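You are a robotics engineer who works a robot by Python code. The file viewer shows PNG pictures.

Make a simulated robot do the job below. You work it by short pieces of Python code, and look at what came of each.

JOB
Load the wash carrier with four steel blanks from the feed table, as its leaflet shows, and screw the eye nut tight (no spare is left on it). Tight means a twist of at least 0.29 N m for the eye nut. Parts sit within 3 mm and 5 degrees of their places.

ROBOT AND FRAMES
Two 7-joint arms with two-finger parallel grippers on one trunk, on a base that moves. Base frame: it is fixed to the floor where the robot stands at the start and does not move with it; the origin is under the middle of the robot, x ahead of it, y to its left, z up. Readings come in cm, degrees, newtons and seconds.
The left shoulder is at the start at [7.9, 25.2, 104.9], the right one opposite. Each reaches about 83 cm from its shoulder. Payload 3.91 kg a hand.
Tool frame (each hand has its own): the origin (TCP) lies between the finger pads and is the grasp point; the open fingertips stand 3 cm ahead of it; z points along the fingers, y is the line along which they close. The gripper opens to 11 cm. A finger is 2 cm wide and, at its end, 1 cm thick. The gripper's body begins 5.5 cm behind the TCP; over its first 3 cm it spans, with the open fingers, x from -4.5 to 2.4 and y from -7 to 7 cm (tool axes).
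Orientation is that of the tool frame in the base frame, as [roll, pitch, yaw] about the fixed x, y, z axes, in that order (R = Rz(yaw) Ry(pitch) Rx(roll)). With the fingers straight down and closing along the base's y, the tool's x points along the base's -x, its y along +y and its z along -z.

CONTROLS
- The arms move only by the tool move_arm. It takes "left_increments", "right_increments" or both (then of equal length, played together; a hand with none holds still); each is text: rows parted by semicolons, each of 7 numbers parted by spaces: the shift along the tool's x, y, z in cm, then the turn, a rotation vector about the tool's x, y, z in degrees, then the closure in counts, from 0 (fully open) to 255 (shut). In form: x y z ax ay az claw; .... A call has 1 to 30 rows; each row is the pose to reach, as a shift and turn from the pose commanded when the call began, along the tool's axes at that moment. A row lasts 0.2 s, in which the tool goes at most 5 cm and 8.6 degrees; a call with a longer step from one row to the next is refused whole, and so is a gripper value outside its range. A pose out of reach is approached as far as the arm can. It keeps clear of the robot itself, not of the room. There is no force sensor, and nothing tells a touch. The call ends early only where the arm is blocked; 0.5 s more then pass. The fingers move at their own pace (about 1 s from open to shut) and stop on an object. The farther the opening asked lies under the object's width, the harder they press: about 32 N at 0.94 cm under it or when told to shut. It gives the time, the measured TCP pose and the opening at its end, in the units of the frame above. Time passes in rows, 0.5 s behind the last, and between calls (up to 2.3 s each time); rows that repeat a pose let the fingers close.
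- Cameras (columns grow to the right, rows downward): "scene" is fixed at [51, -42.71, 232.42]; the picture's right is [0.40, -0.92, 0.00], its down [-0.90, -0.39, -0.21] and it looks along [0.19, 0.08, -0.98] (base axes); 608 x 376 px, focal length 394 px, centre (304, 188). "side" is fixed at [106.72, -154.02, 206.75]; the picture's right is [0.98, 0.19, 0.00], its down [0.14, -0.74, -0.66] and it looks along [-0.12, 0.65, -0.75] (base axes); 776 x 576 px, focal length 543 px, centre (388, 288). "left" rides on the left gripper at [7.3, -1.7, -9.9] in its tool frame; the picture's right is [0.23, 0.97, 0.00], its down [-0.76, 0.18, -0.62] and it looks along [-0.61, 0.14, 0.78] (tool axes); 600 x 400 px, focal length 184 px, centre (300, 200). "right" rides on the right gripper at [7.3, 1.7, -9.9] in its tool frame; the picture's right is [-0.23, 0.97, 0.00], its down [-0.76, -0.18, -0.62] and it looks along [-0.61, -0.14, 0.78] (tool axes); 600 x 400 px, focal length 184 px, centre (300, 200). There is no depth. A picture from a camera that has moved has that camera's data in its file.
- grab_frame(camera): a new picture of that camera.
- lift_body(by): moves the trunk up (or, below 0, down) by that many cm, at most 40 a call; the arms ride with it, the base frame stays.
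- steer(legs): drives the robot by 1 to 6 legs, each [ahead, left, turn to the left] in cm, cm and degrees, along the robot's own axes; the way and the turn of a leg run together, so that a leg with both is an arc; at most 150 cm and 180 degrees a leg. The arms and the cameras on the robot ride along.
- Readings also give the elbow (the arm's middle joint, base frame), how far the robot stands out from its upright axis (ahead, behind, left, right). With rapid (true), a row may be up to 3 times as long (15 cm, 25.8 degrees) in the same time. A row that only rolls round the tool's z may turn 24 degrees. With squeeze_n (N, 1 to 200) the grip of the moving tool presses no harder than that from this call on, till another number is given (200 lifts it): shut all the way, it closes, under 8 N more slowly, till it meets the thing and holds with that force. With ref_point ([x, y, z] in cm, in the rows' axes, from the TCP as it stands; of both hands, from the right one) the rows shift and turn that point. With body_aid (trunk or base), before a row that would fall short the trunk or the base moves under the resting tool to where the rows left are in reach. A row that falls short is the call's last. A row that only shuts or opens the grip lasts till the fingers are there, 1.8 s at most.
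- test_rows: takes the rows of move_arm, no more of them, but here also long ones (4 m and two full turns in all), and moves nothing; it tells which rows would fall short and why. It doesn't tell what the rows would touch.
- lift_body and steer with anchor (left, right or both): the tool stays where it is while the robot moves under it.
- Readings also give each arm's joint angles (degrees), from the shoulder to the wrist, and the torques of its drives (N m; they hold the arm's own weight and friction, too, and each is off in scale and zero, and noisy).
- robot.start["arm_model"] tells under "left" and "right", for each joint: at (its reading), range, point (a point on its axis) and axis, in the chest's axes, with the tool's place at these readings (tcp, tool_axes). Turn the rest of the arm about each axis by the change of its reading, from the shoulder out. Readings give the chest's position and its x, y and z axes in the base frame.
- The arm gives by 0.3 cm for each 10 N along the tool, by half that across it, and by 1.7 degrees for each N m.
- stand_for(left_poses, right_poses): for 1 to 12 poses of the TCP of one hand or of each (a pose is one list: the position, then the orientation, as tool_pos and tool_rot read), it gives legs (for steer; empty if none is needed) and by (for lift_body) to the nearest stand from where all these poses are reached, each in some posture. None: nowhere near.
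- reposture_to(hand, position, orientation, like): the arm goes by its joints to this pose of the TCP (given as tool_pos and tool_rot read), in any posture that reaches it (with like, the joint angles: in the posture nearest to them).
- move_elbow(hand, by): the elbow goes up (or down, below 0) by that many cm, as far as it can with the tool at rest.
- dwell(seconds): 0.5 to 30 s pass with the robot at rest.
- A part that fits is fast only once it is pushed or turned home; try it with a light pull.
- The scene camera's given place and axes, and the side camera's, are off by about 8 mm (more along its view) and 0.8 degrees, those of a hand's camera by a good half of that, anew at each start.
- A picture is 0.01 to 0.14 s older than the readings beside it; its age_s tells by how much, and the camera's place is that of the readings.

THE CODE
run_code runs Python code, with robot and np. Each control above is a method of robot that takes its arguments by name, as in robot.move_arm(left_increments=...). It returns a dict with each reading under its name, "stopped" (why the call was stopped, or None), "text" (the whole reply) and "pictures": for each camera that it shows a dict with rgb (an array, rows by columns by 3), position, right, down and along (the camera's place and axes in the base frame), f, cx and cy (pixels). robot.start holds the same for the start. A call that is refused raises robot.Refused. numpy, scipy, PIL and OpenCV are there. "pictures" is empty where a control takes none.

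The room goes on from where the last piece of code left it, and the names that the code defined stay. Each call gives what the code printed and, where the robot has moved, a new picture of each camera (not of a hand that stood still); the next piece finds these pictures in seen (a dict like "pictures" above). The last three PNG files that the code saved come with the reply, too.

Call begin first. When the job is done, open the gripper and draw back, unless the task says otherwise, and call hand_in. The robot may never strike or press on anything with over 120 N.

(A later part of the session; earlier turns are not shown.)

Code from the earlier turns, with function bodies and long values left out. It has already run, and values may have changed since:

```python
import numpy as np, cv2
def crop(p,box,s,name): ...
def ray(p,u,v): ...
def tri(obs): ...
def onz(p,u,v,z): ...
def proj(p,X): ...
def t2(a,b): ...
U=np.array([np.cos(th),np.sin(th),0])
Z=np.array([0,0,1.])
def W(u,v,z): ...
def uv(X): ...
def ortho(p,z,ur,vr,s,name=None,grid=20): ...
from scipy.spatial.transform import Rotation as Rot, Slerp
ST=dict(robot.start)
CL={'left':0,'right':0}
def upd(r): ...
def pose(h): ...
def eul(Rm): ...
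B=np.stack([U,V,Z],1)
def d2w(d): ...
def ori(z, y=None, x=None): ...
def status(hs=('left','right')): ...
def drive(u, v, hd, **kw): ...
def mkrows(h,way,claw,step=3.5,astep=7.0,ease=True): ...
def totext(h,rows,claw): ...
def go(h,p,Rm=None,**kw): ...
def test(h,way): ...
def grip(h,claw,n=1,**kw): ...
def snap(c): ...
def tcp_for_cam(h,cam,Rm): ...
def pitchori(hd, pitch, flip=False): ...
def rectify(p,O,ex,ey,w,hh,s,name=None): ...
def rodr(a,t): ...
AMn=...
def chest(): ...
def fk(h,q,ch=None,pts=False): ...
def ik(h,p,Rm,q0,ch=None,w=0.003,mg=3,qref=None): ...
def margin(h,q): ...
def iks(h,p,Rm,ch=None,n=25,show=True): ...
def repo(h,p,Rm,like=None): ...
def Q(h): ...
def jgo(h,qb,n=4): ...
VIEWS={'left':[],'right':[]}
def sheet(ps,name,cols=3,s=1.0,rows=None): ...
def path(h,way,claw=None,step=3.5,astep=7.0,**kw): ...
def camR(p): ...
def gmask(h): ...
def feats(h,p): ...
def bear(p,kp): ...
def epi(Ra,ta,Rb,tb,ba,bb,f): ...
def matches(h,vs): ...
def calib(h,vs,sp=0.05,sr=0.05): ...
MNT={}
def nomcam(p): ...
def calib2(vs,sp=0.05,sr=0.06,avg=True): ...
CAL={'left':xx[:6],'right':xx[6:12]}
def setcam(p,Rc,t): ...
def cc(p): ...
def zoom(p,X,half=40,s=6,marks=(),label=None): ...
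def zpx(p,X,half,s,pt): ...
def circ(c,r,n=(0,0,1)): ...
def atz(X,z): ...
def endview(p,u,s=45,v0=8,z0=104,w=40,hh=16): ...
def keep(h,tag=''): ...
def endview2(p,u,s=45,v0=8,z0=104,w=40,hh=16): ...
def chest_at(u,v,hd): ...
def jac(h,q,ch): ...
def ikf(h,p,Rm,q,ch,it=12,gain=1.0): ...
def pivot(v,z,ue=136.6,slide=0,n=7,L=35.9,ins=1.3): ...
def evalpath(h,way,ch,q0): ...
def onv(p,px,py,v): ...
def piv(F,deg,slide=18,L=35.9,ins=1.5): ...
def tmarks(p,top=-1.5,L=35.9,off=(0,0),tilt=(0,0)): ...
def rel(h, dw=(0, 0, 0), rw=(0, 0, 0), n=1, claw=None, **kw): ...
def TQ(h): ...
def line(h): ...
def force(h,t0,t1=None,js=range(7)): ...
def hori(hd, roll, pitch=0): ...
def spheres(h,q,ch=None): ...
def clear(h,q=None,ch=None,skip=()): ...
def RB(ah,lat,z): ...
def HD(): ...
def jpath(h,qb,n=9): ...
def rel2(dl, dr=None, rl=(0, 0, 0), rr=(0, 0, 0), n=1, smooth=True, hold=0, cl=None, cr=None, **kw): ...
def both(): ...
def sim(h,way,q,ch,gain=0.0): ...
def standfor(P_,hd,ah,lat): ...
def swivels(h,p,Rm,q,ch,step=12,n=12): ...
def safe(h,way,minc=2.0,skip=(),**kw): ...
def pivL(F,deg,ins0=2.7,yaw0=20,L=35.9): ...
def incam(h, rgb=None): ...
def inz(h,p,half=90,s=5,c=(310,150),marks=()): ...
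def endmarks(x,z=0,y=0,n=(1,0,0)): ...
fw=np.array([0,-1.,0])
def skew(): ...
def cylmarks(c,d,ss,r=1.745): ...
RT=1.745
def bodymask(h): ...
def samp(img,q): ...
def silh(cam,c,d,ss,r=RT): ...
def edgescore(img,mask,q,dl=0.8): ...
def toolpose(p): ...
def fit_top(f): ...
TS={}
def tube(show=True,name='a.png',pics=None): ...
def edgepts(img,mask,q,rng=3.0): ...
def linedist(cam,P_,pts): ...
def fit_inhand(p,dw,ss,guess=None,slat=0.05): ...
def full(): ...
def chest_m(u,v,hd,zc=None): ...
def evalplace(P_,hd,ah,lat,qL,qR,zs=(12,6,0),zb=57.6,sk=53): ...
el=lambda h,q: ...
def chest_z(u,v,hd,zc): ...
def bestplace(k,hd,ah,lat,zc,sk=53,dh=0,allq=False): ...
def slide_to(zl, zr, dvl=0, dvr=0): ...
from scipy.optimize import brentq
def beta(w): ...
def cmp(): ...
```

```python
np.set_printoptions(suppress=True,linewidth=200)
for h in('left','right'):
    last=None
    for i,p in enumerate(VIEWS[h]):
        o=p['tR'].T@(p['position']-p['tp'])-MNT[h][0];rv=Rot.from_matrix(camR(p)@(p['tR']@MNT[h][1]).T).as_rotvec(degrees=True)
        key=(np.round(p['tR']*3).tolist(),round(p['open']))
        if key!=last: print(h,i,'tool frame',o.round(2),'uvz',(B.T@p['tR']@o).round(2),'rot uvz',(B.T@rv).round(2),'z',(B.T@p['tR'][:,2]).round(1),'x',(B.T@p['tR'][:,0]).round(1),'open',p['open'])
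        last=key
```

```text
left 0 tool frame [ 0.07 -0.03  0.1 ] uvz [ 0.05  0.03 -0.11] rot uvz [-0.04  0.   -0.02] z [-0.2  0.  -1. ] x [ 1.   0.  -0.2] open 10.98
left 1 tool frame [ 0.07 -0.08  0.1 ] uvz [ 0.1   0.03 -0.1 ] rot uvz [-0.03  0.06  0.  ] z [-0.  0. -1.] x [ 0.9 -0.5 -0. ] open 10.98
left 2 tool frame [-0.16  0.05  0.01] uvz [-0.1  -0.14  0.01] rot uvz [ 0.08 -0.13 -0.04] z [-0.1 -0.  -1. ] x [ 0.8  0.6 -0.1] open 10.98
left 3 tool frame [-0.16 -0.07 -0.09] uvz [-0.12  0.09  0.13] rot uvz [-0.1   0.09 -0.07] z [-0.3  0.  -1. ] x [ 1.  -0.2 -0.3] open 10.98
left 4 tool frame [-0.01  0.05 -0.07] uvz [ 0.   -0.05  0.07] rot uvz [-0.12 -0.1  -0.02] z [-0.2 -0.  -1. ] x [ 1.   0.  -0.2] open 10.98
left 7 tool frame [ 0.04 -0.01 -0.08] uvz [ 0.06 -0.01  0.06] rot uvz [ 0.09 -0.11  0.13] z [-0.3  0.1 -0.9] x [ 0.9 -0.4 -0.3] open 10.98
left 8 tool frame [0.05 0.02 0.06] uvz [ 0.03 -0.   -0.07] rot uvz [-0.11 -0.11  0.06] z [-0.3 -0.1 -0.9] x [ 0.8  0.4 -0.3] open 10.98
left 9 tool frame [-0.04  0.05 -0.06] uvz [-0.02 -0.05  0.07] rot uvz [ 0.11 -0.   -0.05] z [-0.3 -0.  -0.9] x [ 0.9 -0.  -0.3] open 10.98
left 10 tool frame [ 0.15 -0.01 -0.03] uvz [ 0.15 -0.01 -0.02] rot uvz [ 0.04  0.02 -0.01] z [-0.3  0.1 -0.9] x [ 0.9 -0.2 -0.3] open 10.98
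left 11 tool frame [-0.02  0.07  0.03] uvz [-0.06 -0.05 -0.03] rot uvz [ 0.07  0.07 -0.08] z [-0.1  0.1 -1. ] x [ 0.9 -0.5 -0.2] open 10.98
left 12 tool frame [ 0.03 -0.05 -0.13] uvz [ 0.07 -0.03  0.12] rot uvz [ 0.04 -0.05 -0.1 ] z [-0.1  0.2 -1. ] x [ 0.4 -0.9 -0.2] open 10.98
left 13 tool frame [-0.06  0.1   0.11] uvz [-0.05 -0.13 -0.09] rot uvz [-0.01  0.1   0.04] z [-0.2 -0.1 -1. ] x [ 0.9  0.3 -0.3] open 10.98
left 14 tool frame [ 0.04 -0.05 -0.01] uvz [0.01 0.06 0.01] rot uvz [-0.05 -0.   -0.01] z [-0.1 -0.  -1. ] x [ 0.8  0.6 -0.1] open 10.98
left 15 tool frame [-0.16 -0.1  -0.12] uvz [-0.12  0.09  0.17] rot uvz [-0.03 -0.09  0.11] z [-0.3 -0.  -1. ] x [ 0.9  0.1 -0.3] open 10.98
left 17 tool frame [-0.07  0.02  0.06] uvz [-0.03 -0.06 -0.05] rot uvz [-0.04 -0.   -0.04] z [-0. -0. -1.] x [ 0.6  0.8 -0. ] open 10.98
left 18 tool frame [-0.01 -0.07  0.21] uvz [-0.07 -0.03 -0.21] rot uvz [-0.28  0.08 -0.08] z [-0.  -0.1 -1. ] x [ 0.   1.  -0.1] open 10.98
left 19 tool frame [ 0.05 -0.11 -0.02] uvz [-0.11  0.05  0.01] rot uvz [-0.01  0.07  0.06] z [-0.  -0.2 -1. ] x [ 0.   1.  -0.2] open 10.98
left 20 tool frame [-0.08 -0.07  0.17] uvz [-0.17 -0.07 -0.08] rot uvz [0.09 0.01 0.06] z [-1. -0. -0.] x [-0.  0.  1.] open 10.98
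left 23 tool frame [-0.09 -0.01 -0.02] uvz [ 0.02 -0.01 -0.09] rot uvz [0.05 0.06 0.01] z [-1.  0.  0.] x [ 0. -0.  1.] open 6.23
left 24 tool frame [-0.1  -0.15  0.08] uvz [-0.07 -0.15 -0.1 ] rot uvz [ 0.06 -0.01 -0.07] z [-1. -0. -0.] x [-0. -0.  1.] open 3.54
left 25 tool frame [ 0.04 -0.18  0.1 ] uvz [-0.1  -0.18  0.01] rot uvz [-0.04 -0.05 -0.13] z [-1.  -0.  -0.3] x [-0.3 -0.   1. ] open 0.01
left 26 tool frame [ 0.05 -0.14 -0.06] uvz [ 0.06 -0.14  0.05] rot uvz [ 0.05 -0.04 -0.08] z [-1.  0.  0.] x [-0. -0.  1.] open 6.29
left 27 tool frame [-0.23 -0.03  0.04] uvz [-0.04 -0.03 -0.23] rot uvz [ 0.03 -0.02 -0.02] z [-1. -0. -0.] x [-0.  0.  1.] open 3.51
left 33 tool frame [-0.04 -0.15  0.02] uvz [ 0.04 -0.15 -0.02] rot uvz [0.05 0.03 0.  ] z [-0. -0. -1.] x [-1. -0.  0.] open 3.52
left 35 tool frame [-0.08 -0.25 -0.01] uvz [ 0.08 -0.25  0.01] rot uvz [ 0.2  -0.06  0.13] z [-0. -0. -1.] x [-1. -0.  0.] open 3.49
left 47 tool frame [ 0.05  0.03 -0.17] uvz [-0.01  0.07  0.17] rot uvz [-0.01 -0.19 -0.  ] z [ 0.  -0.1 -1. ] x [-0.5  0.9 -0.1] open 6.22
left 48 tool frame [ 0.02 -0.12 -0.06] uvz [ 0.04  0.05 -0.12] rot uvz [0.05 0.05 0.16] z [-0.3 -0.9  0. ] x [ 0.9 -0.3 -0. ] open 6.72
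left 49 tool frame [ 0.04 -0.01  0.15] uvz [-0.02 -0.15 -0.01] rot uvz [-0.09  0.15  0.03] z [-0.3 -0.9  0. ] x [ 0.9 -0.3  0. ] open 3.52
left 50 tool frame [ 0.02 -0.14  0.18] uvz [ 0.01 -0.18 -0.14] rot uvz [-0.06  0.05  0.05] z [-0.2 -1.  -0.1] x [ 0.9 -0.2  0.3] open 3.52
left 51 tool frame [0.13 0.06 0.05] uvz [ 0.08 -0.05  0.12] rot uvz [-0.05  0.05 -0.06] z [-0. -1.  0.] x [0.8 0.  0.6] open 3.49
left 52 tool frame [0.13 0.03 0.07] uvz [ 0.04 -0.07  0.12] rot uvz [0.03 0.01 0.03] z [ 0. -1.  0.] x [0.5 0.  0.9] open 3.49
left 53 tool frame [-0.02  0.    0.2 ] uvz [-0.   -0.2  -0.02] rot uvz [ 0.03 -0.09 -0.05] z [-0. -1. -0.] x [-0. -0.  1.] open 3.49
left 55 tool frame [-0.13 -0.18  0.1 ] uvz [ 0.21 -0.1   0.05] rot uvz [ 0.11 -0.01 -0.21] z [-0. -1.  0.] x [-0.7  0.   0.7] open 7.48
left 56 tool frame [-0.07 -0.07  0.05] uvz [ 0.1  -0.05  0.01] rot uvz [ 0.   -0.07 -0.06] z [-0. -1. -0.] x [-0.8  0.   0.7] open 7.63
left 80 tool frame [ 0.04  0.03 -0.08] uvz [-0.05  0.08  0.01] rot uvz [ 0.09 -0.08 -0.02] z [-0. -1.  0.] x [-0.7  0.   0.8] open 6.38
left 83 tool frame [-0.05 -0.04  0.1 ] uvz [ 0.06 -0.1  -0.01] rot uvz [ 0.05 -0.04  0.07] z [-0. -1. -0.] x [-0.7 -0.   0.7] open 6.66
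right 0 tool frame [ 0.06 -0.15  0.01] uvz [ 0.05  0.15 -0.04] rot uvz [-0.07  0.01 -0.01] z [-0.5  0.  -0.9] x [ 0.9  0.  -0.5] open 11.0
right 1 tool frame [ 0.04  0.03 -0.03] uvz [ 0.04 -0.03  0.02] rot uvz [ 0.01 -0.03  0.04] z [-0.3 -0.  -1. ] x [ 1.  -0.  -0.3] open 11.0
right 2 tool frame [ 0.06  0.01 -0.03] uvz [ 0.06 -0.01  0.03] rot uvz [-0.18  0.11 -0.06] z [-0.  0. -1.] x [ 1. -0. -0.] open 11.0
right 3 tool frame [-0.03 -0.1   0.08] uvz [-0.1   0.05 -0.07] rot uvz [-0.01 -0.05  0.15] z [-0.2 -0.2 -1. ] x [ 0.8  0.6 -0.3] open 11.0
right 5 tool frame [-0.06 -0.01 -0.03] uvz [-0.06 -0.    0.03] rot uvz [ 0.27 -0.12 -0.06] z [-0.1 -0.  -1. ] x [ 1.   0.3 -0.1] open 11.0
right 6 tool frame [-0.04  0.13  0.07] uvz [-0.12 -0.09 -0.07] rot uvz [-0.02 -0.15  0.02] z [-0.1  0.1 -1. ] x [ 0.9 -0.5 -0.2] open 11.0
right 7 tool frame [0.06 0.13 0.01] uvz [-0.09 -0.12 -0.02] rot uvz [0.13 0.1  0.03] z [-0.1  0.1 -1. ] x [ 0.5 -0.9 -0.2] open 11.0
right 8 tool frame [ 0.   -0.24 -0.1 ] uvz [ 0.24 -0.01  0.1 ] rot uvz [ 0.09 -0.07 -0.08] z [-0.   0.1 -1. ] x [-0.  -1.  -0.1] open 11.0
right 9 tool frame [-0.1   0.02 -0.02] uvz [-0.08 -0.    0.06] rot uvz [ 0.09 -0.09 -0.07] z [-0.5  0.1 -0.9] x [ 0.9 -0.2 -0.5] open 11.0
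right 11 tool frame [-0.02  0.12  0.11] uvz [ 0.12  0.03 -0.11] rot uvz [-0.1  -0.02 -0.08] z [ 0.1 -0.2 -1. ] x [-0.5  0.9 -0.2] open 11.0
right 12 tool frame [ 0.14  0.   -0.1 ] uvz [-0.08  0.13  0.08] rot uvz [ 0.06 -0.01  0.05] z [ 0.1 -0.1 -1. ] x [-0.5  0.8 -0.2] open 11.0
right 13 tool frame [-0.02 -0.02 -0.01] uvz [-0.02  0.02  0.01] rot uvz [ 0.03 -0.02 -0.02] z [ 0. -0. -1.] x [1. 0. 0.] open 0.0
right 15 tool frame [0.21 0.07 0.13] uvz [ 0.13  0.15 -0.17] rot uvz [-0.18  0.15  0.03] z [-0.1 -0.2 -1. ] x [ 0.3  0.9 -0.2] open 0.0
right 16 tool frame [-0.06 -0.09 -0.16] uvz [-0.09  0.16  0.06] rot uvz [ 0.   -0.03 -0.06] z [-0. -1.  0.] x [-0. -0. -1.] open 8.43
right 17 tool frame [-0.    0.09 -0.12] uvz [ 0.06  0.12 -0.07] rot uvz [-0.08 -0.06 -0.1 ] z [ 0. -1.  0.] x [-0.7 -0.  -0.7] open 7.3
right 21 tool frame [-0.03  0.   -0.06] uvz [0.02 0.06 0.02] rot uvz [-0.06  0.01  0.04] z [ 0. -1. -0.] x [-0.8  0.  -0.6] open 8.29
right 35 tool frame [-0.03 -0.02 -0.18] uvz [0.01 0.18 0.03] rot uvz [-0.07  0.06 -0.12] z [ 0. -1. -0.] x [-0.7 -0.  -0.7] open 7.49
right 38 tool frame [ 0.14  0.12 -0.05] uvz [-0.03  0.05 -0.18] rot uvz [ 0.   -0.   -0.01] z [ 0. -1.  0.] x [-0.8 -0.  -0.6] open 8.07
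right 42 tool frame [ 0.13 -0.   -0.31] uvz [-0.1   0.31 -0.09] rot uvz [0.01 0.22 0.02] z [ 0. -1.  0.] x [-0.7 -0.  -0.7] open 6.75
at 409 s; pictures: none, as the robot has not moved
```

```python
def nomcam(p):
    h=p['h'];R2=p['tR']@MNT[h][1];t2=p['tp']+p['tR']@MNT[h][0]
    Rr,tr_=p.get('raw') or (camR(p),p['position'])
    return Rot.from_matrix([Rr,R2]).mean().as_matrix(),(t2+tr_)/2
def cc(p):
    p.setdefault('raw',(camR(p),np.array(p['position'])))
    Rc,t=nomcam(p);c=CAL[p['h']]
    return setcam(p,Rc@Rot.from_rotvec(c[3:],degrees=True).as_matrix(),t+Rc@c[:3])
def straighten(keep_bottom=True,n=4):
    dd=B.T@TS['d'];b=TS['bot'][2]
    zl,zr=(pose('left')[0][2]-b,pose('right')[0][2]-b) if keep_bottom else (7.3,-7.3)
    rel2((-dd[0]*zl,-dd[1]*zl,0),(-dd[0]*zr,-dd[1]*zr,0),n=n)
tube(show=False);straighten();both();tube(show=False)
rel2((0,0,1.0),n=5);both();tube(show=False)
rel2((0,0,3.5),n=12);full();tube(show=False)
for legs in ([[0.,12.,0.],[0.,-12.,0.]],[[0.,12.,0.],[0.,-12.,0.]],[[0.,0.,8.],[0.,0.,-8.]]):
    if TS['top']<5.6 or TS['bot'][2]<97.8: break
    upd(robot.steer(legs=legs));both();tube(show=False)
```

```text
t 409.2 inhand L [ 0.   -2.1  -0.   -0.01 -0.  ] R [ 0.02  0.38  0.   -0.01 -0.02] top above L 9.67 tilt deg (u,v) [-0.2   3.21] bottom [107.23 -13.57  96.23] open 6.66 6.77
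411.0 L [107.13 -15.68 122.66] R [107.08 -13.22 108.25] d [ 0.05 -2.46 14.41] open 6.77 6.84 tq7 -2.8 -2.66 chest z 114.44
t 411.0 inhand L [-0.01 -2.25  0.   -0.    0.01] R [ 0.02  0.39 -0.   -0.02 -0.02] top above L 9.63 tilt deg (u,v) [-0.05  0.7 ] bottom [107.17 -13.84  96.37] open 6.77 6.84
412.7 L [106.97 -16.   123.01] R [107.1  -13.73 108.09] d [-0.13 -2.27 14.92] open 6.68 6.89 tq7 -2.76 -2.72 chest z 114.33
t 412.7 inhand L [-0.   -2.33 -0.   -0.01  0.  ] R [ 0.02  0.39 -0.   -0.01 -0.02] top above L 9.37 tilt deg (u,v) [-0.39  1.09] bottom [107.19 -14.28  96.39] open 6.68 6.89
415.8 L [106.52 -15.93 126.35] R [107.01 -13.68 111.35] d [-0.49 -2.25 15.  ] open 6.64 7.01 tq7 -2.6 -2.79 chest z 114.32
   skew [44.4, 44.4] zdir [-0.008 -1.    -0.011] [ 0.019 -1.    -0.022] 
   qL [ 133.9    5.9  -88.3   84.6   17.9  -78.8 -139.5] tL [25.86  2.47  8.05 -2.62 -2.89  0.46 -2.6 ] 
   qR [119.5  20.7 -95.3 105.6   1.7 -84.   50.5] tR [32.31 -1.78 10.88 -0.01 -3.03 -0.07 -2.79]
t 415.8 inhand L [-0.01 -2.36  0.01 -0.    0.01] R [ 0.02  0.4   0.   -0.01 -0.02] top above L 8.81 tilt deg (u,v) [-1.66  1.63] bottom [107.39 -14.38  99.22] open 6.64 7.01
419.6 L [106.71 -16.09 126.45] R [106.72 -13.72 111.53] d [-0.01 -2.37 14.92] open 6.49 6.98 tq7 -2.38 -2.49 chest z 114.58
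t 419.6 inhand L [ 0.   -2.39 -0.01 -0.02 -0.  ] R [ 0.02  0.4  -0.01 -0.   -0.02] top above L 8.39 tilt deg (u,v) [-0.23  1.62] bottom [106.86 -14.5   98.89] open 6.49 6.98
423.0 L [106.69 -16.01 126.11] R [106.73 -13.83 111.36] d [-0.04 -2.18 14.75] open 6.25 6.99 tq7 -2.33 -2.73 chest z 114.56
t 423.0 inhand L [-0.01 -2.41 -0.   -0.01  0.  ] R [ 0.03  0.38  0.   -0.01 -0.03] top above L 7.85 tilt deg (u,v) [-0.36  1.92] bottom [106.84 -14.6   97.94] open 6.25 6.99
424.8 L [106.95 -16.14 125.92] R [106.49 -13.86 111.19] d [ 0.46 -2.28 14.73] open 6.02 6.88 tq7 -2.18 -2.69 chest z 114.4
t 424.8 inhand L [-0.01 -2.45 -0.01 -0.02  0.  ] R [ 0.03  0.4  -0.   -0.01 -0.03] top above L 7.15 tilt deg (u,v) [1.44 1.87] bottom [106.31 -14.68  97.11] open 6.02 6.88
at 425 s; pictures: scene, right, left, side
```

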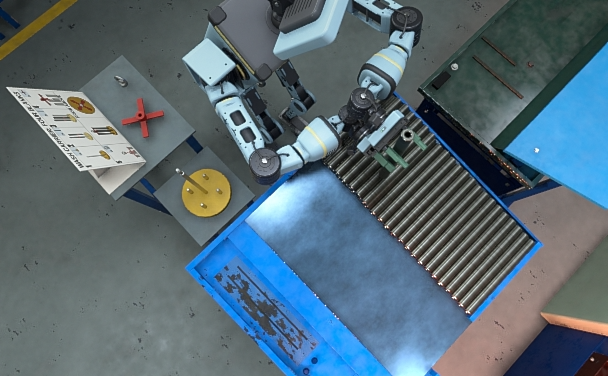

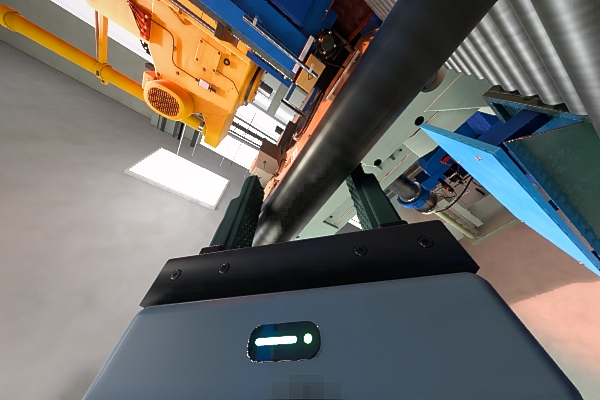

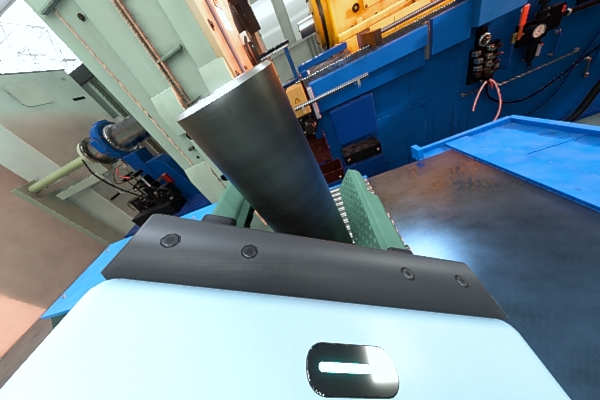

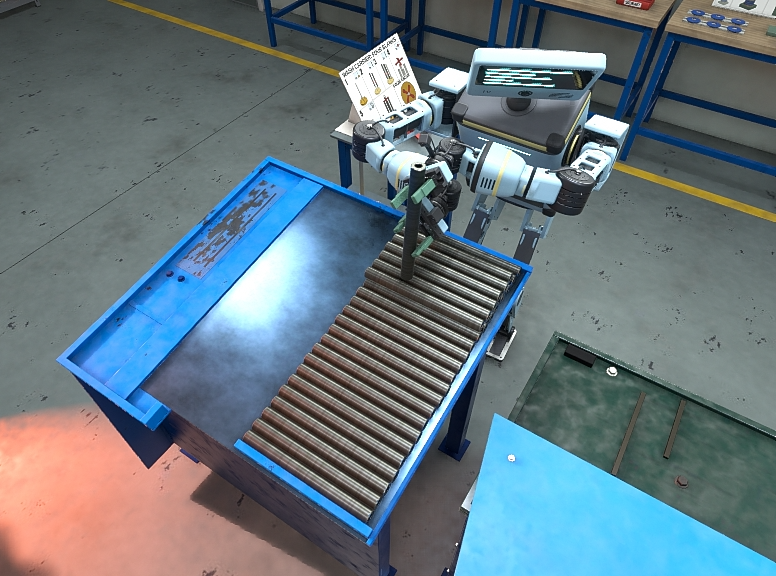

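```python
import inspect
status()
```

```text
t 424.8 robot uv [110.19  50.25] head_uv -89.6 trunk [-39.9, 11.5] out [69.2, 29.0, 32.3, 39.9] chest [110.34  45.2  114.4 ]
left p [106.95 -16.14 125.92] x [-0.603  0.002  0.798] y [-0.797  0.013 -0.603] z [-0.012 -1.    -0.006] open 6.02 
   q [131.4, 6.6, -86.6, 85.2, 15.6, -78.7, -133.5] tq [25.55, -1.29, 8.91, -0.31, -2.33, 1.09, -2.18] elbow [136.39  11.67 122.24]
right p [106.49 -13.86 111.19] x [-0.723  0.023 -0.691] y [ 0.691  0.022 -0.722] z [-0.001 -1.    -0.032] open 6.88 
   q [119.2, 20.6, -95.6, 104.9, 2.1, -84.3, 48.7] tq [33.18, -2.88, 11.46, -0.64, -2.99, 0.56, -2.69] elbow [ 76.33  11.21 114.59]
at 425 s; pictures: none, as the robot has not moved
```

```python
print([k for k in ST.keys()])
def st2(tag=''):
    pl,pr=uv(pose('left')[0]),uv(pose('right')[0])
    print(tag,ST['clock'],'L',pl,'R',pr,'d',(pl-pr).round(2),'skew',skew(),'open',ST['left_opening'],ST['right_opening'],'tq7',TQ('left')[6],TQ('right')[6])
st2('start')
rel2((0,0,-1.3),n=4);st2('down')
rel2((0,0,0),rl=fw*11,rr=-fw*4,n=5);st2('twist')
rel2((0,0,-2.0),n=6);st2('slide')
tube()
```

```text
['stopped', 'text', 'clock', 'left_tool_pos', 'left_tool_rot', 'left_opening', 'left_joint angles', 'left_joint torques', 'left_elbow', 'right_tool_pos', 'right_tool_rot', 'right_opening', 'right_joint angles', 'right_joint torques', 'right_elbow', 'trunk travel left (down, up)', 'robot x, y, heading', 'stands out', 'chest position', 'chest axes', 'pictures', 'arm_model', "right joints allow a turn about the tool's z of", 'taken', 'right hand out of reach, approached as far as the arm can', "left joints allow a turn about the tool's z of"]
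start 424.8 L [106.95 -16.14 125.92] R [106.49 -13.86 111.19] d [ 0.46 -2.28 14.73] skew [37.1, 46.2] open 6.02 6.88 tq7 -2.18 -2.69
down 425.9 L [107.09 -15.91 125.11] R [106.34 -13.79 110.75] d [ 0.75 -2.12 14.36] skew [33.8, 47.3] open 5.87 6.79 tq7 -1.98 -2.48
twist 427.6 L [106.87 -16.04 124.94] R [106.34 -13.82 110.69] d [ 0.53 -2.22 14.25] skew [42.4, 49.4] open 6.91 7.15 tq7 -3.48 -3.26
slide 429.5 L [107.01 -15.83 123.57] R [106.39 -13.69 109.1 ] d [ 0.62 -2.14 14.47] skew [42.8, 50.2] open 7.02 7.26 tq7 -3.2 -2.93
t 429.5 inhand L [ 0.   -2.48  0.   -0.01 -0.  ] R [ 0.02  0.4   0.   -0.01 -0.02] top above L 8.81 tilt deg (u,v) [2.78 2.4 ] bottom [105.82 -14.52  96.43] open 7.02 7.26
at 429 s; pictures: scene, right, left, side, a.png
```

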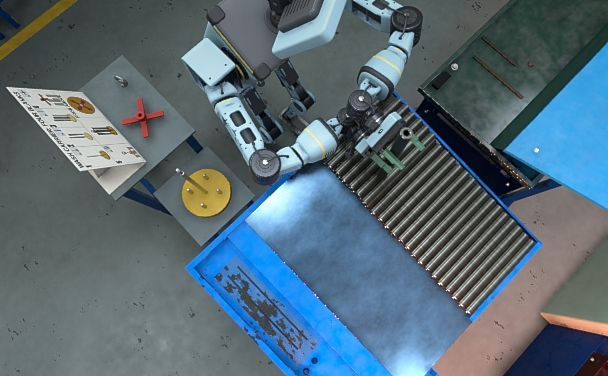

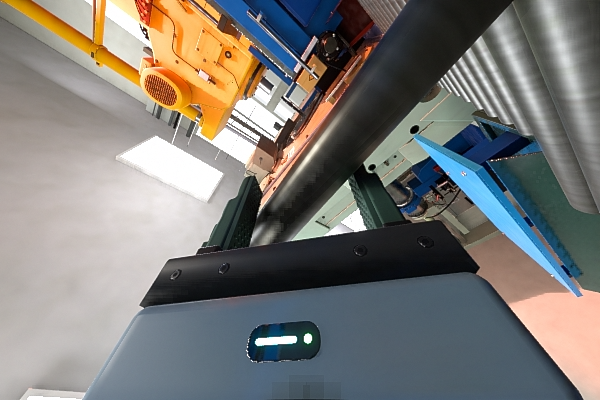

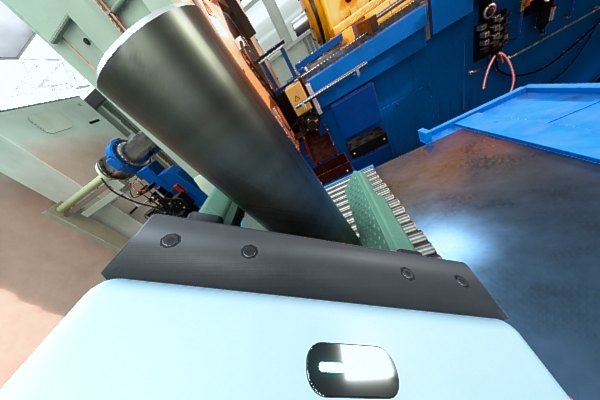

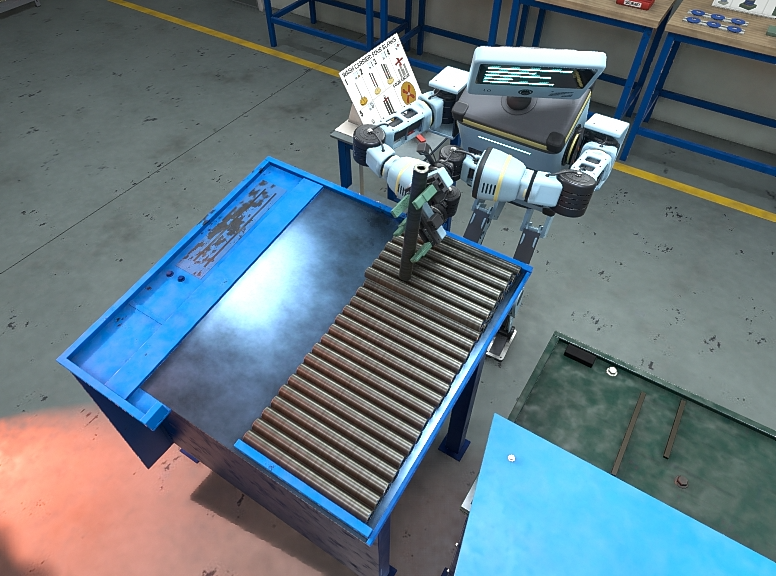

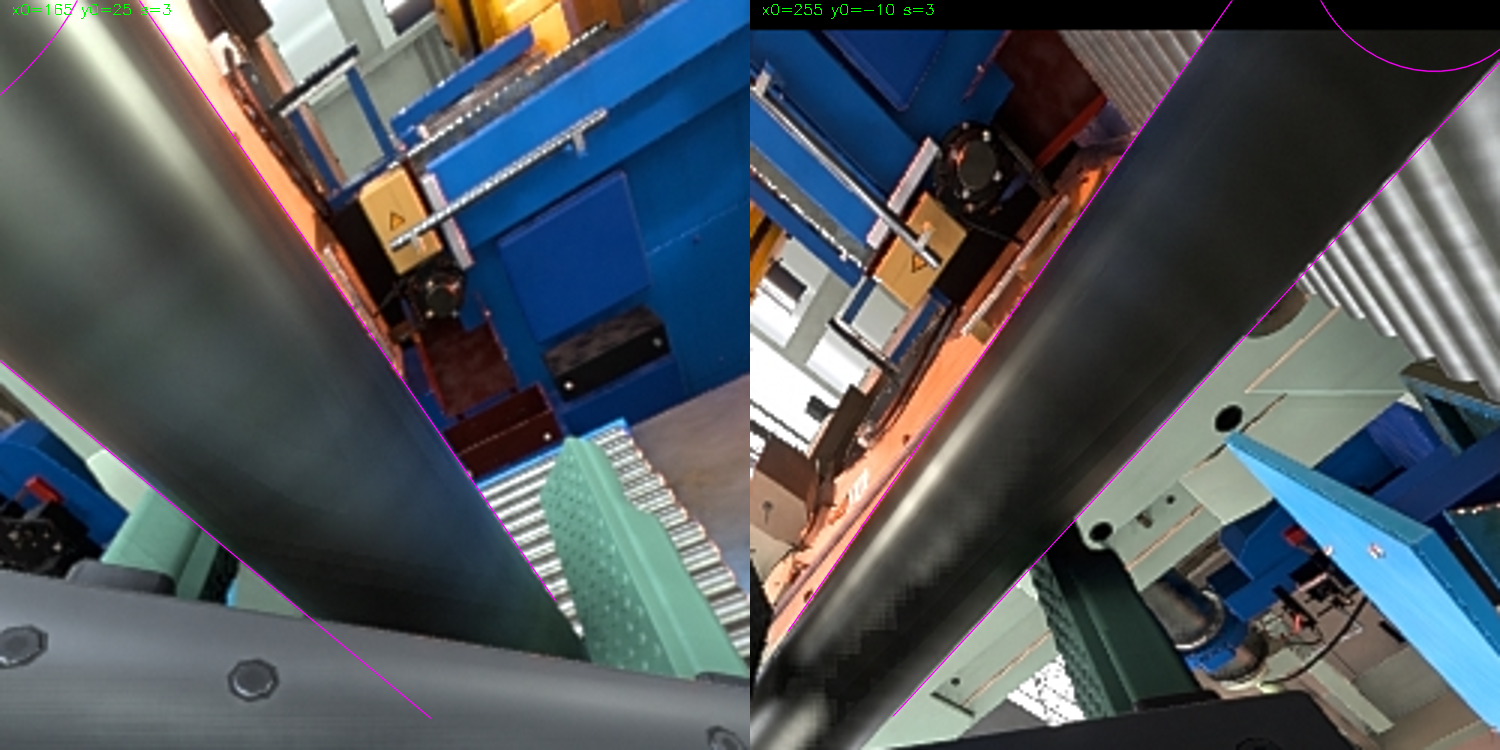

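```python
def fdir():
    f=pose('left')[1][:,2]+pose('right')[1][:,2];f[2]=0;return f/np.linalg.norm(f)
def rotway(ang,n=15,shift=(0,0,0),cen=None,ease=True):
    f=fdir();P={h:pose(h) for h in('left','right')}
    c=(P['left'][0]+P['right'][0])/2 if cen is None else cen
    ts=np.arange(1,n+1)/n
    if ease: ts=0.6*(ts*ts*(3-2*ts))+0.4*ts
    out={}
    for h in P:
        out[h]=[]
        for t in ts:
            Rr=Rot.from_rotvec(f*np.radians(ang*t)).as_matrix()
            out[h].append((c+Rr@(P[h][0]-c)+B@np.array(shift,float)*t,Rr@P[h][1]))
    return out
def chk2(way,skip=(),ch=None,q0=None,every=3):
    for h in way:
        qs=sim(h,way[h],Q(h) if q0 is None else q0[h],ch or chest())
        print(h,'minclear',min(clear(h,q,ch,skip=skip)[0] for q,e in qs),'margin',round(min(margin(h,q) for q,e in qs)),'err',round(max(e for q,e in qs),2),'end q',qs[-1][0].round(),'end p',uv(way[h][-1][0]),'elbow',uv(fk(h,qs[-1][0],ch,True)[2][3]))
def play2(way,**kw):
    txt={h+'_increments':totext(h,way[h],CL[h]) for h in way}
    return upd(robot.move_arm(**txt,**kw))
w=rotway(-90,shift=(0,0,2));chk2(w)
print(AMn['left']['rg'],AMn['right']['rg'])
print(robot.test_rows(**{h+'_increments':totext(h,w[h],CL[h]) for h in w})['text'])
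```

```text
left minclear (7.7, 'fore', 'row2') margin 31 err 0.0 end q [102.  15. -64.  99.  -8. -78. -66.] end p [113.92 -15.9  118.01] elbow [141.47  11.92 106.31]
right minclear (2.9, 'cam', 'row2') margin 19 err 0.0 end q [ 151.   25. -121.  111.   19.  -75.  -26.] end p [ 99.48 -13.63 118.66] elbow [ 73.39  16.72 129.82]
[[ -66.  170.]
 [ -23.  147.]
 [-147.  147.]
 [   2.  144.]
 [-164.  164.]
 [-115.  115.]
 [-172.  172.]] [[ -66.  170.]
 [ -23.  147.]
 [-147.  147.]
 [   2.  144.]
 [-164.  164.]
 [-115.  115.]
 [-172.  172.]]
every row is in reach
at 429 s; pictures: scene, side
```

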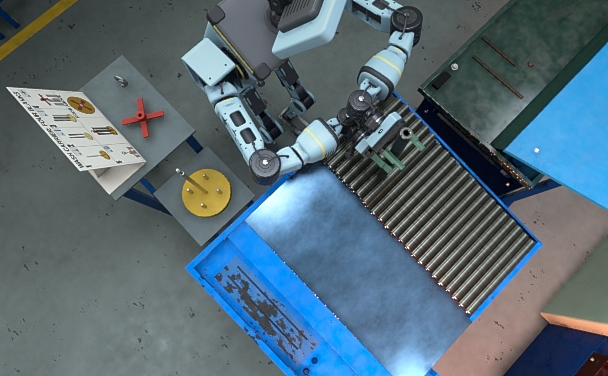

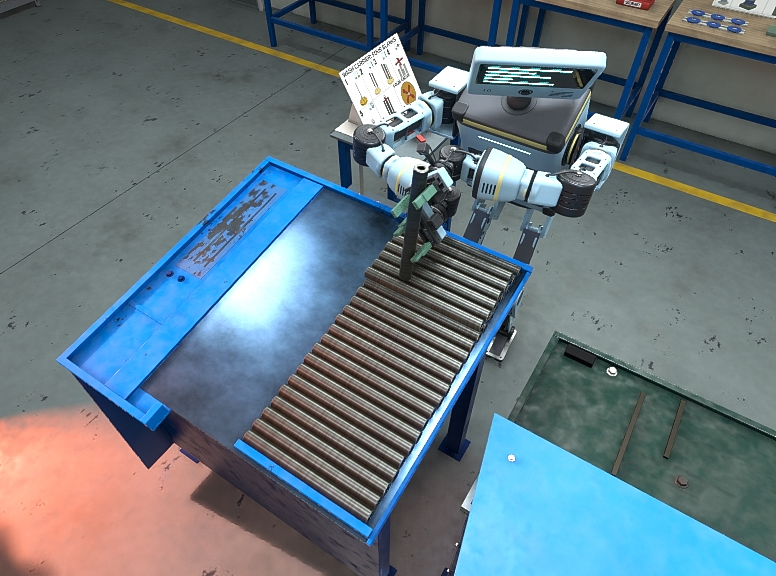

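```python
rel2((0,0,0),rl=fw*6,n=4);st2('twist')
rel2((0,0,2.0),n=6);st2('lift')
tube(show=False)
if TS['top']>6.5:
    w=rotway(-90,n=18,shift=(0,0,2))
    play2(w);st2('rot')
    for h in w: print(h,'err',(uv(pose(h)[0])-uv(w[h][-1][0])).round(2),(B.T@Rot.from_matrix(pose(h)[1]@w[h][-1][1].T).as_rotvec(degrees=True)).round(1))
    d_=pose('left')[0]-pose('right')[0];TS['d']=Rot.from_rotvec(fdir()*np.radians(-90)).as_matrix()@TS['d']
    tube();status()
```

```text
twist 431.5 L [106.88 -15.82 123.29] R [106.51 -13.5  109.02] d [ 0.37 -2.32 14.27] skew [47.2, 49.8] open 7.67 7.36 tq7 -4.12 -2.98
lift 433.5 L [106.71 -16.22 124.6 ] R [106.68 -13.81 109.74] d [ 0.03 -2.41 14.86] skew [50.4, 49.9] open 8.0 7.61 tq7 -4.02 -3.24
t 433.5 inhand L [ 0.01 -2.58  0.   -0.02 -0.  ] R [ 0.03  0.4   0.   -0.03 -0.03] top above L 8.29 tilt deg (u,v) [0.7  2.19] bottom [106.52 -14.72  97.03] open 8.0 7.61
rot 438.3 L [114.54 -16.1  119.65] R [ 99.03 -13.8  119.45] d [15.51 -2.3   0.2 ] skew [38.5, 41.0] open 7.85 7.73 tq7 -3.46 -3.63
left err [0.43 0.19 0.5 ] [-0.1 -1.1  0.7]
right err [-0.25 -0.06  0.26] [ 0.1 -0.9  0.1]
t 438.3 inhand L [-0.01 -2.51 -0.   -0.01  0.01] R [ 0.01  0.44 -0.   -0.   -0.01] top above L 7.49 tilt deg (u,v) [57.26  1.78] bottom [ 86.04 -14.59 119.16] open 7.85 7.73
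t 438.3 robot uv [110.18  50.25] head_uv -89.6 trunk [-39.9, 11.5] out [69.3, 29.0, 38.2, 45.5] chest [110.19  45.31 114.5 ]
left p [114.54 -16.1  119.65] x [0.622 0.007 0.783] y [-0.783  0.008  0.622] z [-0.002 -1.     0.01 ] open 7.85 
   q [105.0, 15.5, -65.3, 98.8, -4.9, -79.3, -74.5] tq [28.47, 0.27, 9.35, 2.59, -2.94, 0.82, -3.46] elbow [141.86  11.45 108.02]
right p [ 99.03 -13.8  119.45] x [-0.656  0.016  0.755] y [-0.754  0.032 -0.656] z [-0.035 -0.999 -0.009] open 7.73 
   q [147.2, 27.8, -115.5, 110.9, 18.3, -76.5, -30.7] tq [30.2, -1.03, 7.42, -6.94, -2.86, -1.92, -3.63] elbow [ 72.08  16.25 127.94]
at 438 s; pictures: scene, right, left, side, a.png
```

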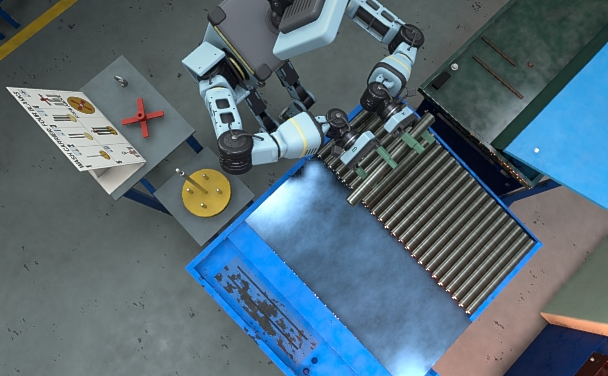

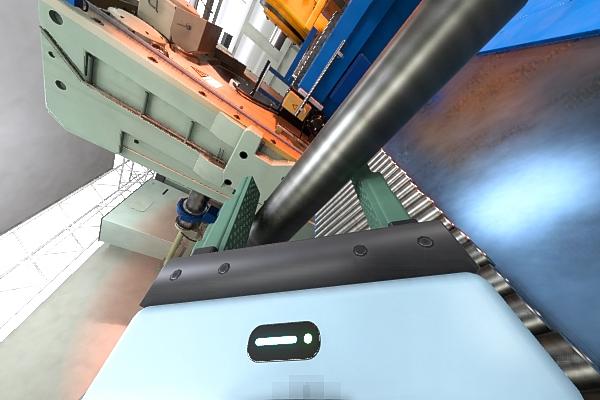

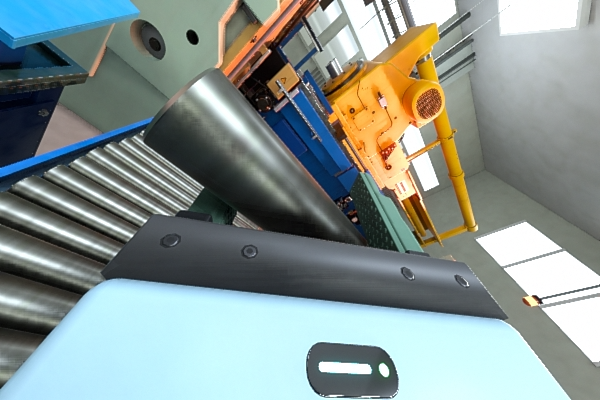

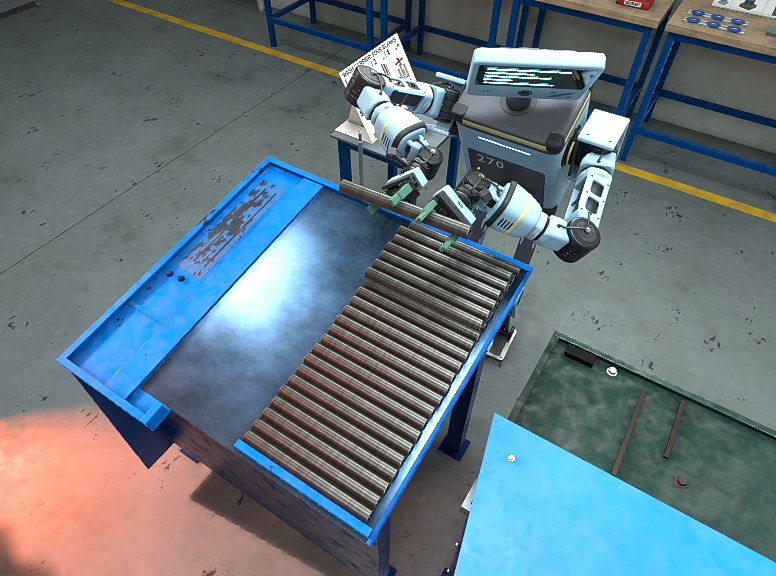

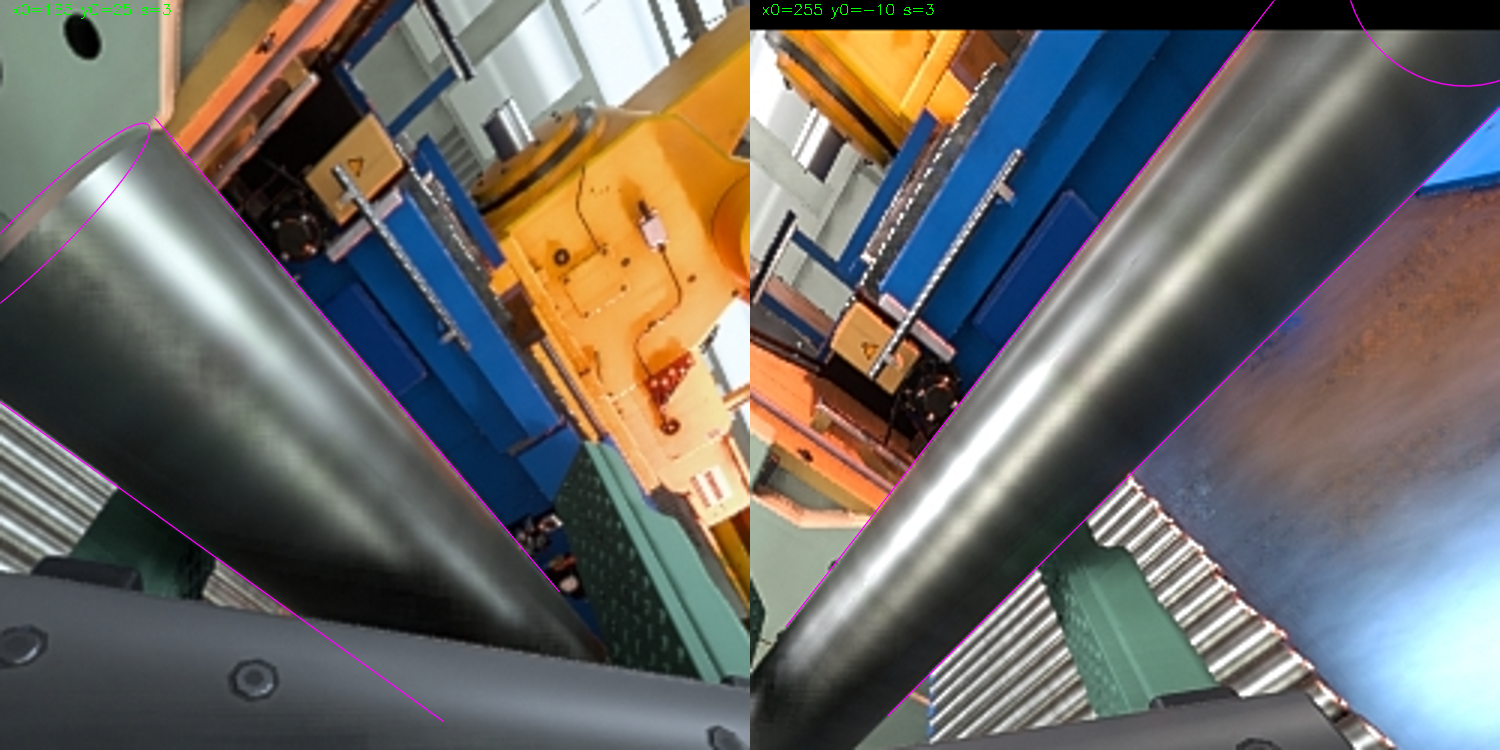

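```python
f_=B.T@fdir()
def rollof(h):
    Rm=pose(h)[1];z=Rm[:,2];l=np.cross(Z,z);l/=np.linalg.norm(l);up=np.cross(z,l)
    return float(np.degrees(np.arctan2(Rm[:,0]@l,Rm[:,0]@up)))
print(rollof('left'),rollof('right'))
al=90-rollof('left')+3.46*1.7;ar=(rollof('right')+90)+3.63*1.7
print(al,ar)
rel2((0,0,0),rl=-f_*al,rr=f_*ar,n=14,hold=2);st2('untwist');print(rollof('left'),rollof('right'))
TS['d']=U.copy();tube();status()
```

```text
38.496556198103846 -40.997234578780976
57.38544380189615 55.173765421219024
untwist 442.4 L [114.63 -16.19 119.62] R [ 99.3  -13.9  119.35] d [15.33 -2.29  0.27] skew [89.1, 88.9] open 3.49 3.48 tq7 0.3 -0.72
89.39995522172842 -90.40006092923733
t 442.4 inhand L [-0.06 -2.25  0.01  0.02 -0.03] R [0.07 3.17 0.02 0.03 0.02] top above L 8.65 tilt deg (u,v) [56.05 11.78] bottom [ 87.56 -19.56 118.86] open 3.49 3.48
t 442.4 robot uv [110.18  50.25] head_uv -89.6 trunk [-39.9, 11.5] out [69.2, 29.1, 34.0, 46.7] chest [110.15  45.16 114.43]
left p [114.63 -16.19 119.62] x [ 1.    -0.005  0.01 ] y [-0.011 -0.012  1.   ] z [-0.005 -1.    -0.012] open 3.49 
   q [93.1, 7.6, -49.0, 98.9, -12.4, -77.6, -39.8] tq [29.44, -2.76, 10.68, 6.74, -2.07, 1.82, 0.3] elbow [137.72  12.74 101.84]
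right p [ 99.3  -13.9  119.35] x [-1.     0.024 -0.007] y [ 0.007  0.017 -1.   ] z [-0.024 -1.    -0.017] open 3.48 
   q [134.6, 31.6, -99.8, 110.8, 13.8, -79.0, 5.9] tq [28.66, -0.78, 11.24, -4.2, -1.79, -0.57, -0.72] elbow [ 70.53  14.84 122.14]
at 442 s; pictures: scene, right, left, side, a.png
```

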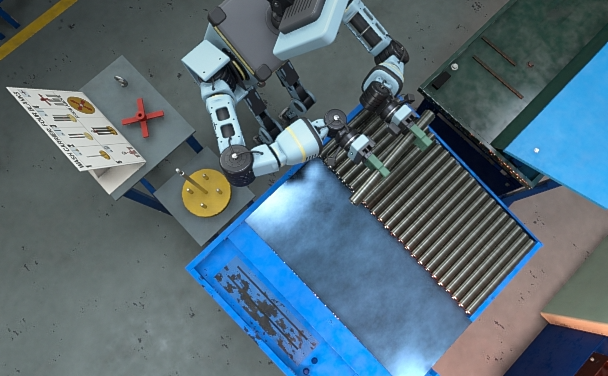

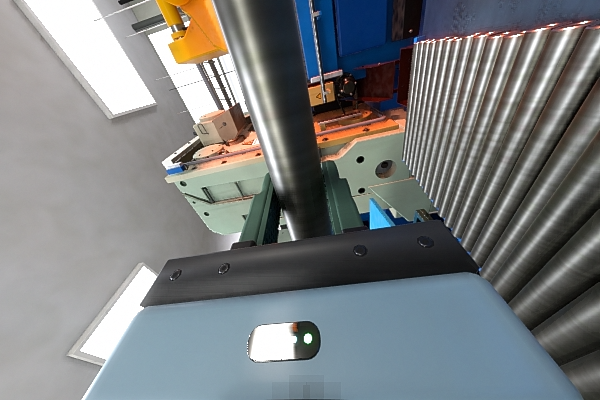

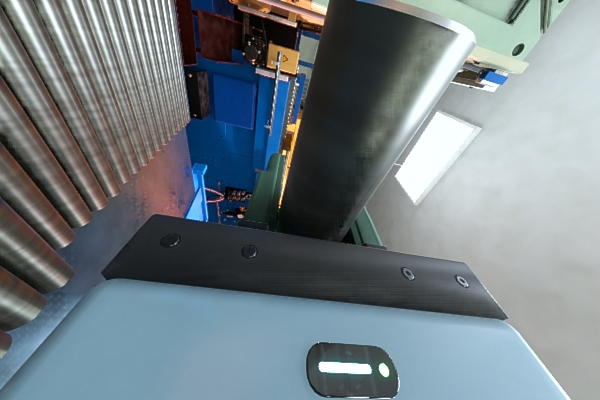

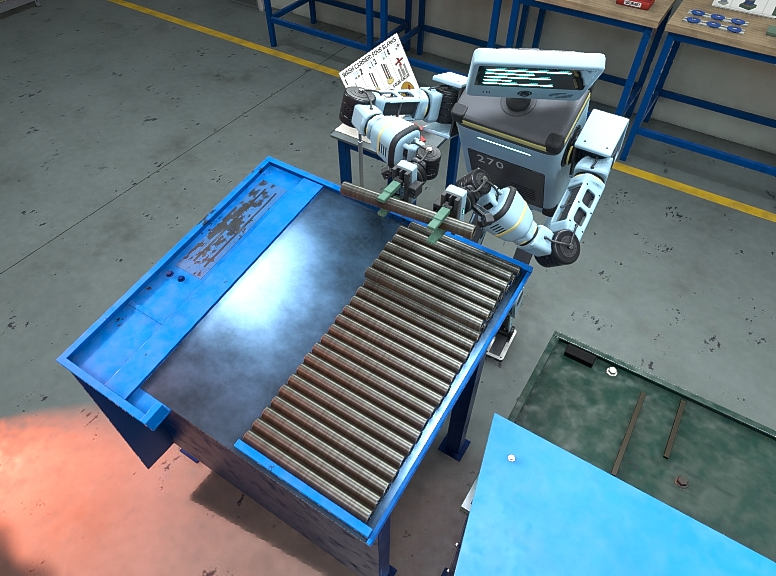

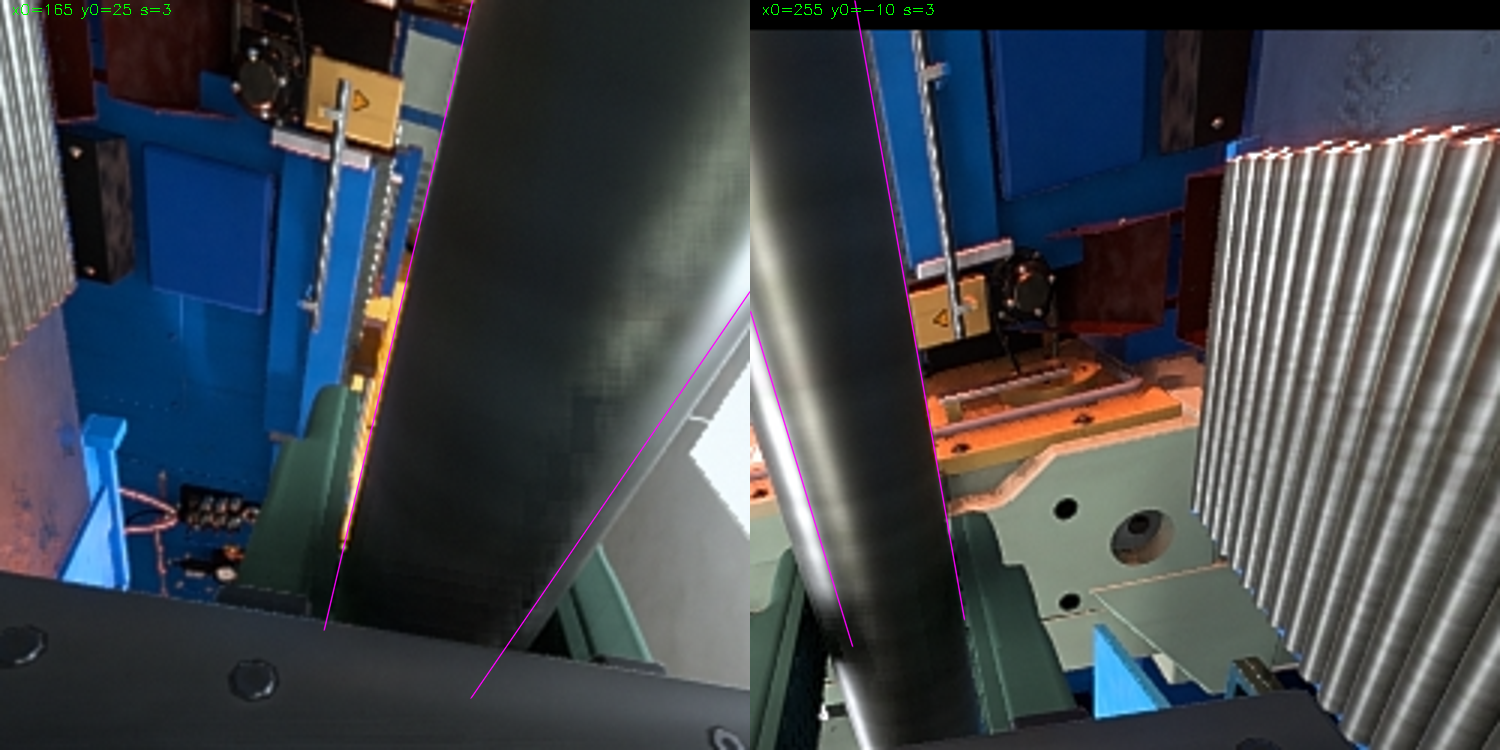

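```python
mid=(pose('left')[0]+pose('right')[0])/2
sheet([zoom(seen['side'],mid,85,4),zoom(seen['scene'],mid,85,4)],'a.png',cols=2)
```

```text
at 442 s; pictures: a.png
```

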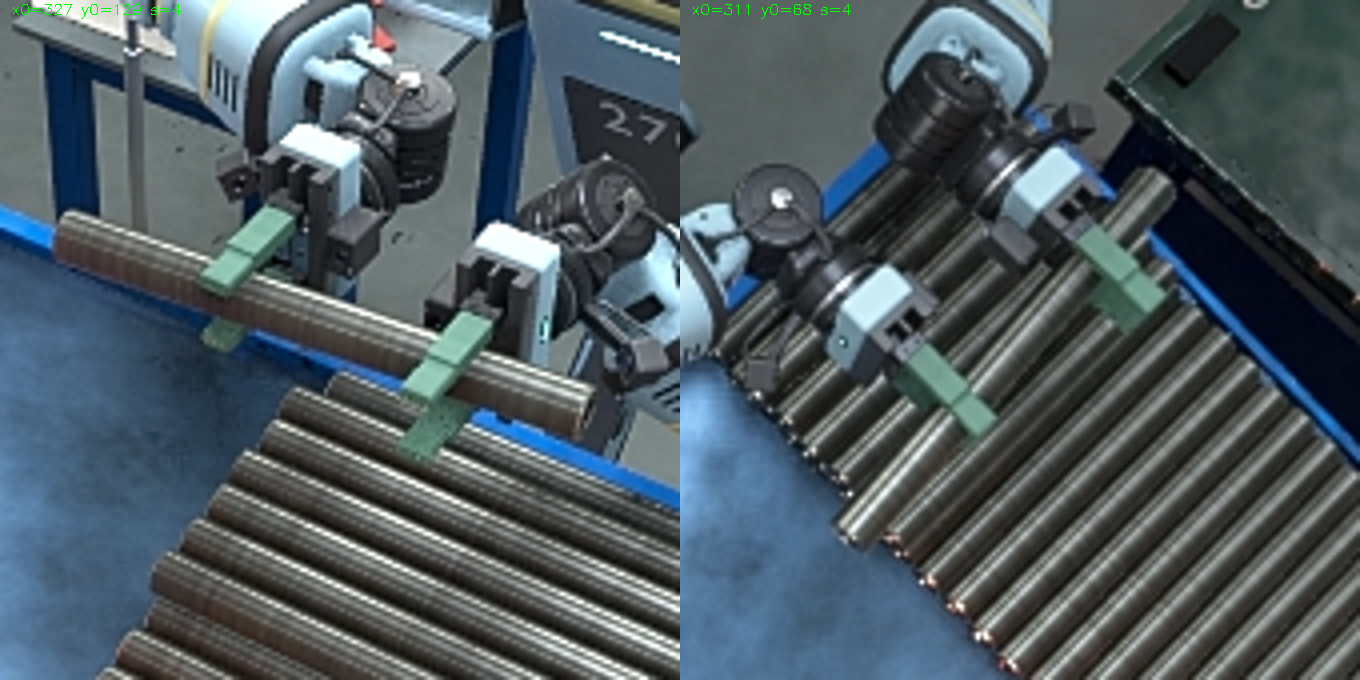

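```python
def cl_for(w): return int(round(255*(1-w/11)))
def tube2(gl,gr,show=True,name='a.png',top=True):
    a,b=keep('left'),keep('right')
    pl,Rl=pose('left');pr,Rr=pose('right')
    dw=(pl+Rl[:,2]*gl)-(pr+Rr[:,2]*gr);dw/=np.linalg.norm(dw)
    for it in range(2):
        fl=fit_inhand(a,dw,np.linspace(0,6.5,40),gl if it==0 else fl['x'][1]);fr=fit_inhand(b,dw,np.linspace(-9,-2,50),gr if it==0 else fr['x'][1])
        dw=fl['w']-fr['w'];dw/=np.linalg.norm(dw)
    tp=fit_top(fl);bot=fl['w']+(tp-35.9)*dw
    TS.update(d=dw,top=tp,bot=bot,fl=fl,fr=fr,a=a,b=b)
    print('t',ST['clock'],'inhand L',fl['x'].round(2),'R',fr['x'].round(2),'top above L',round(tp,2),'dir',(B.T@dw).round(3),'bottom',uv(bot),'open',ST['left_opening'],ST['right_opening'])
    if show:
        ims=[]
        for f,cn,ss in((fl,(320,125),np.array([-2,tp])),(fr,(340,125),np.array([2,(bot-fr['w'])@dw]))):
            cam=dict(f['cam'],rgb=f['rgb']);ims.append(zoom(cam,np.array(cn),150,2,marks=silh(cam,f['c'],f['d'],ss)+[circ(f['c']+ss[1]*f['d'],RT-.1,f['d'])]))
        sheet(ims,name,cols=2)
    return TS
grip('left',cl_for(4.6),n=3);st2('loose')
rel('left',(0,2.3,0),n=1);st2('back')
grip('left',255,n=4);st2('shut')
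tube2(-0.4,0.6)
```

```text
loose 443.8 L [114.58 -16.04 119.74] R [ 99.15 -13.88 119.09] d [15.43 -2.16  0.65] skew [86.6, 88.7] open 4.62 3.48 tq7 -0.02 0.51
back 444.5 L [114.51 -13.82 119.67] R [ 99.13 -13.85 119.23] d [15.38  0.03  0.44] skew [86.6, 89.0] open 4.62 3.49 tq7 0.0 0.56
shut 445.6 L [114.5  -14.01 119.42] R [ 99.11 -14.05 119.33] d [15.39  0.04  0.09] skew [87.8, 88.6] open 3.58 3.51 tq7 0.62 0.42
t 445.6 inhand L [ 0.    3.31 -0.01 -0.    0.  ] R [ 0.04  1.45 -0.    0.02  0.01] top above L 8.75 dir [ 0.992 -0.124  0.006] bottom [ 87.07 -13.92 119.16] open 3.58 3.51
at 446 s; pictures: scene, left, side, a.png
```

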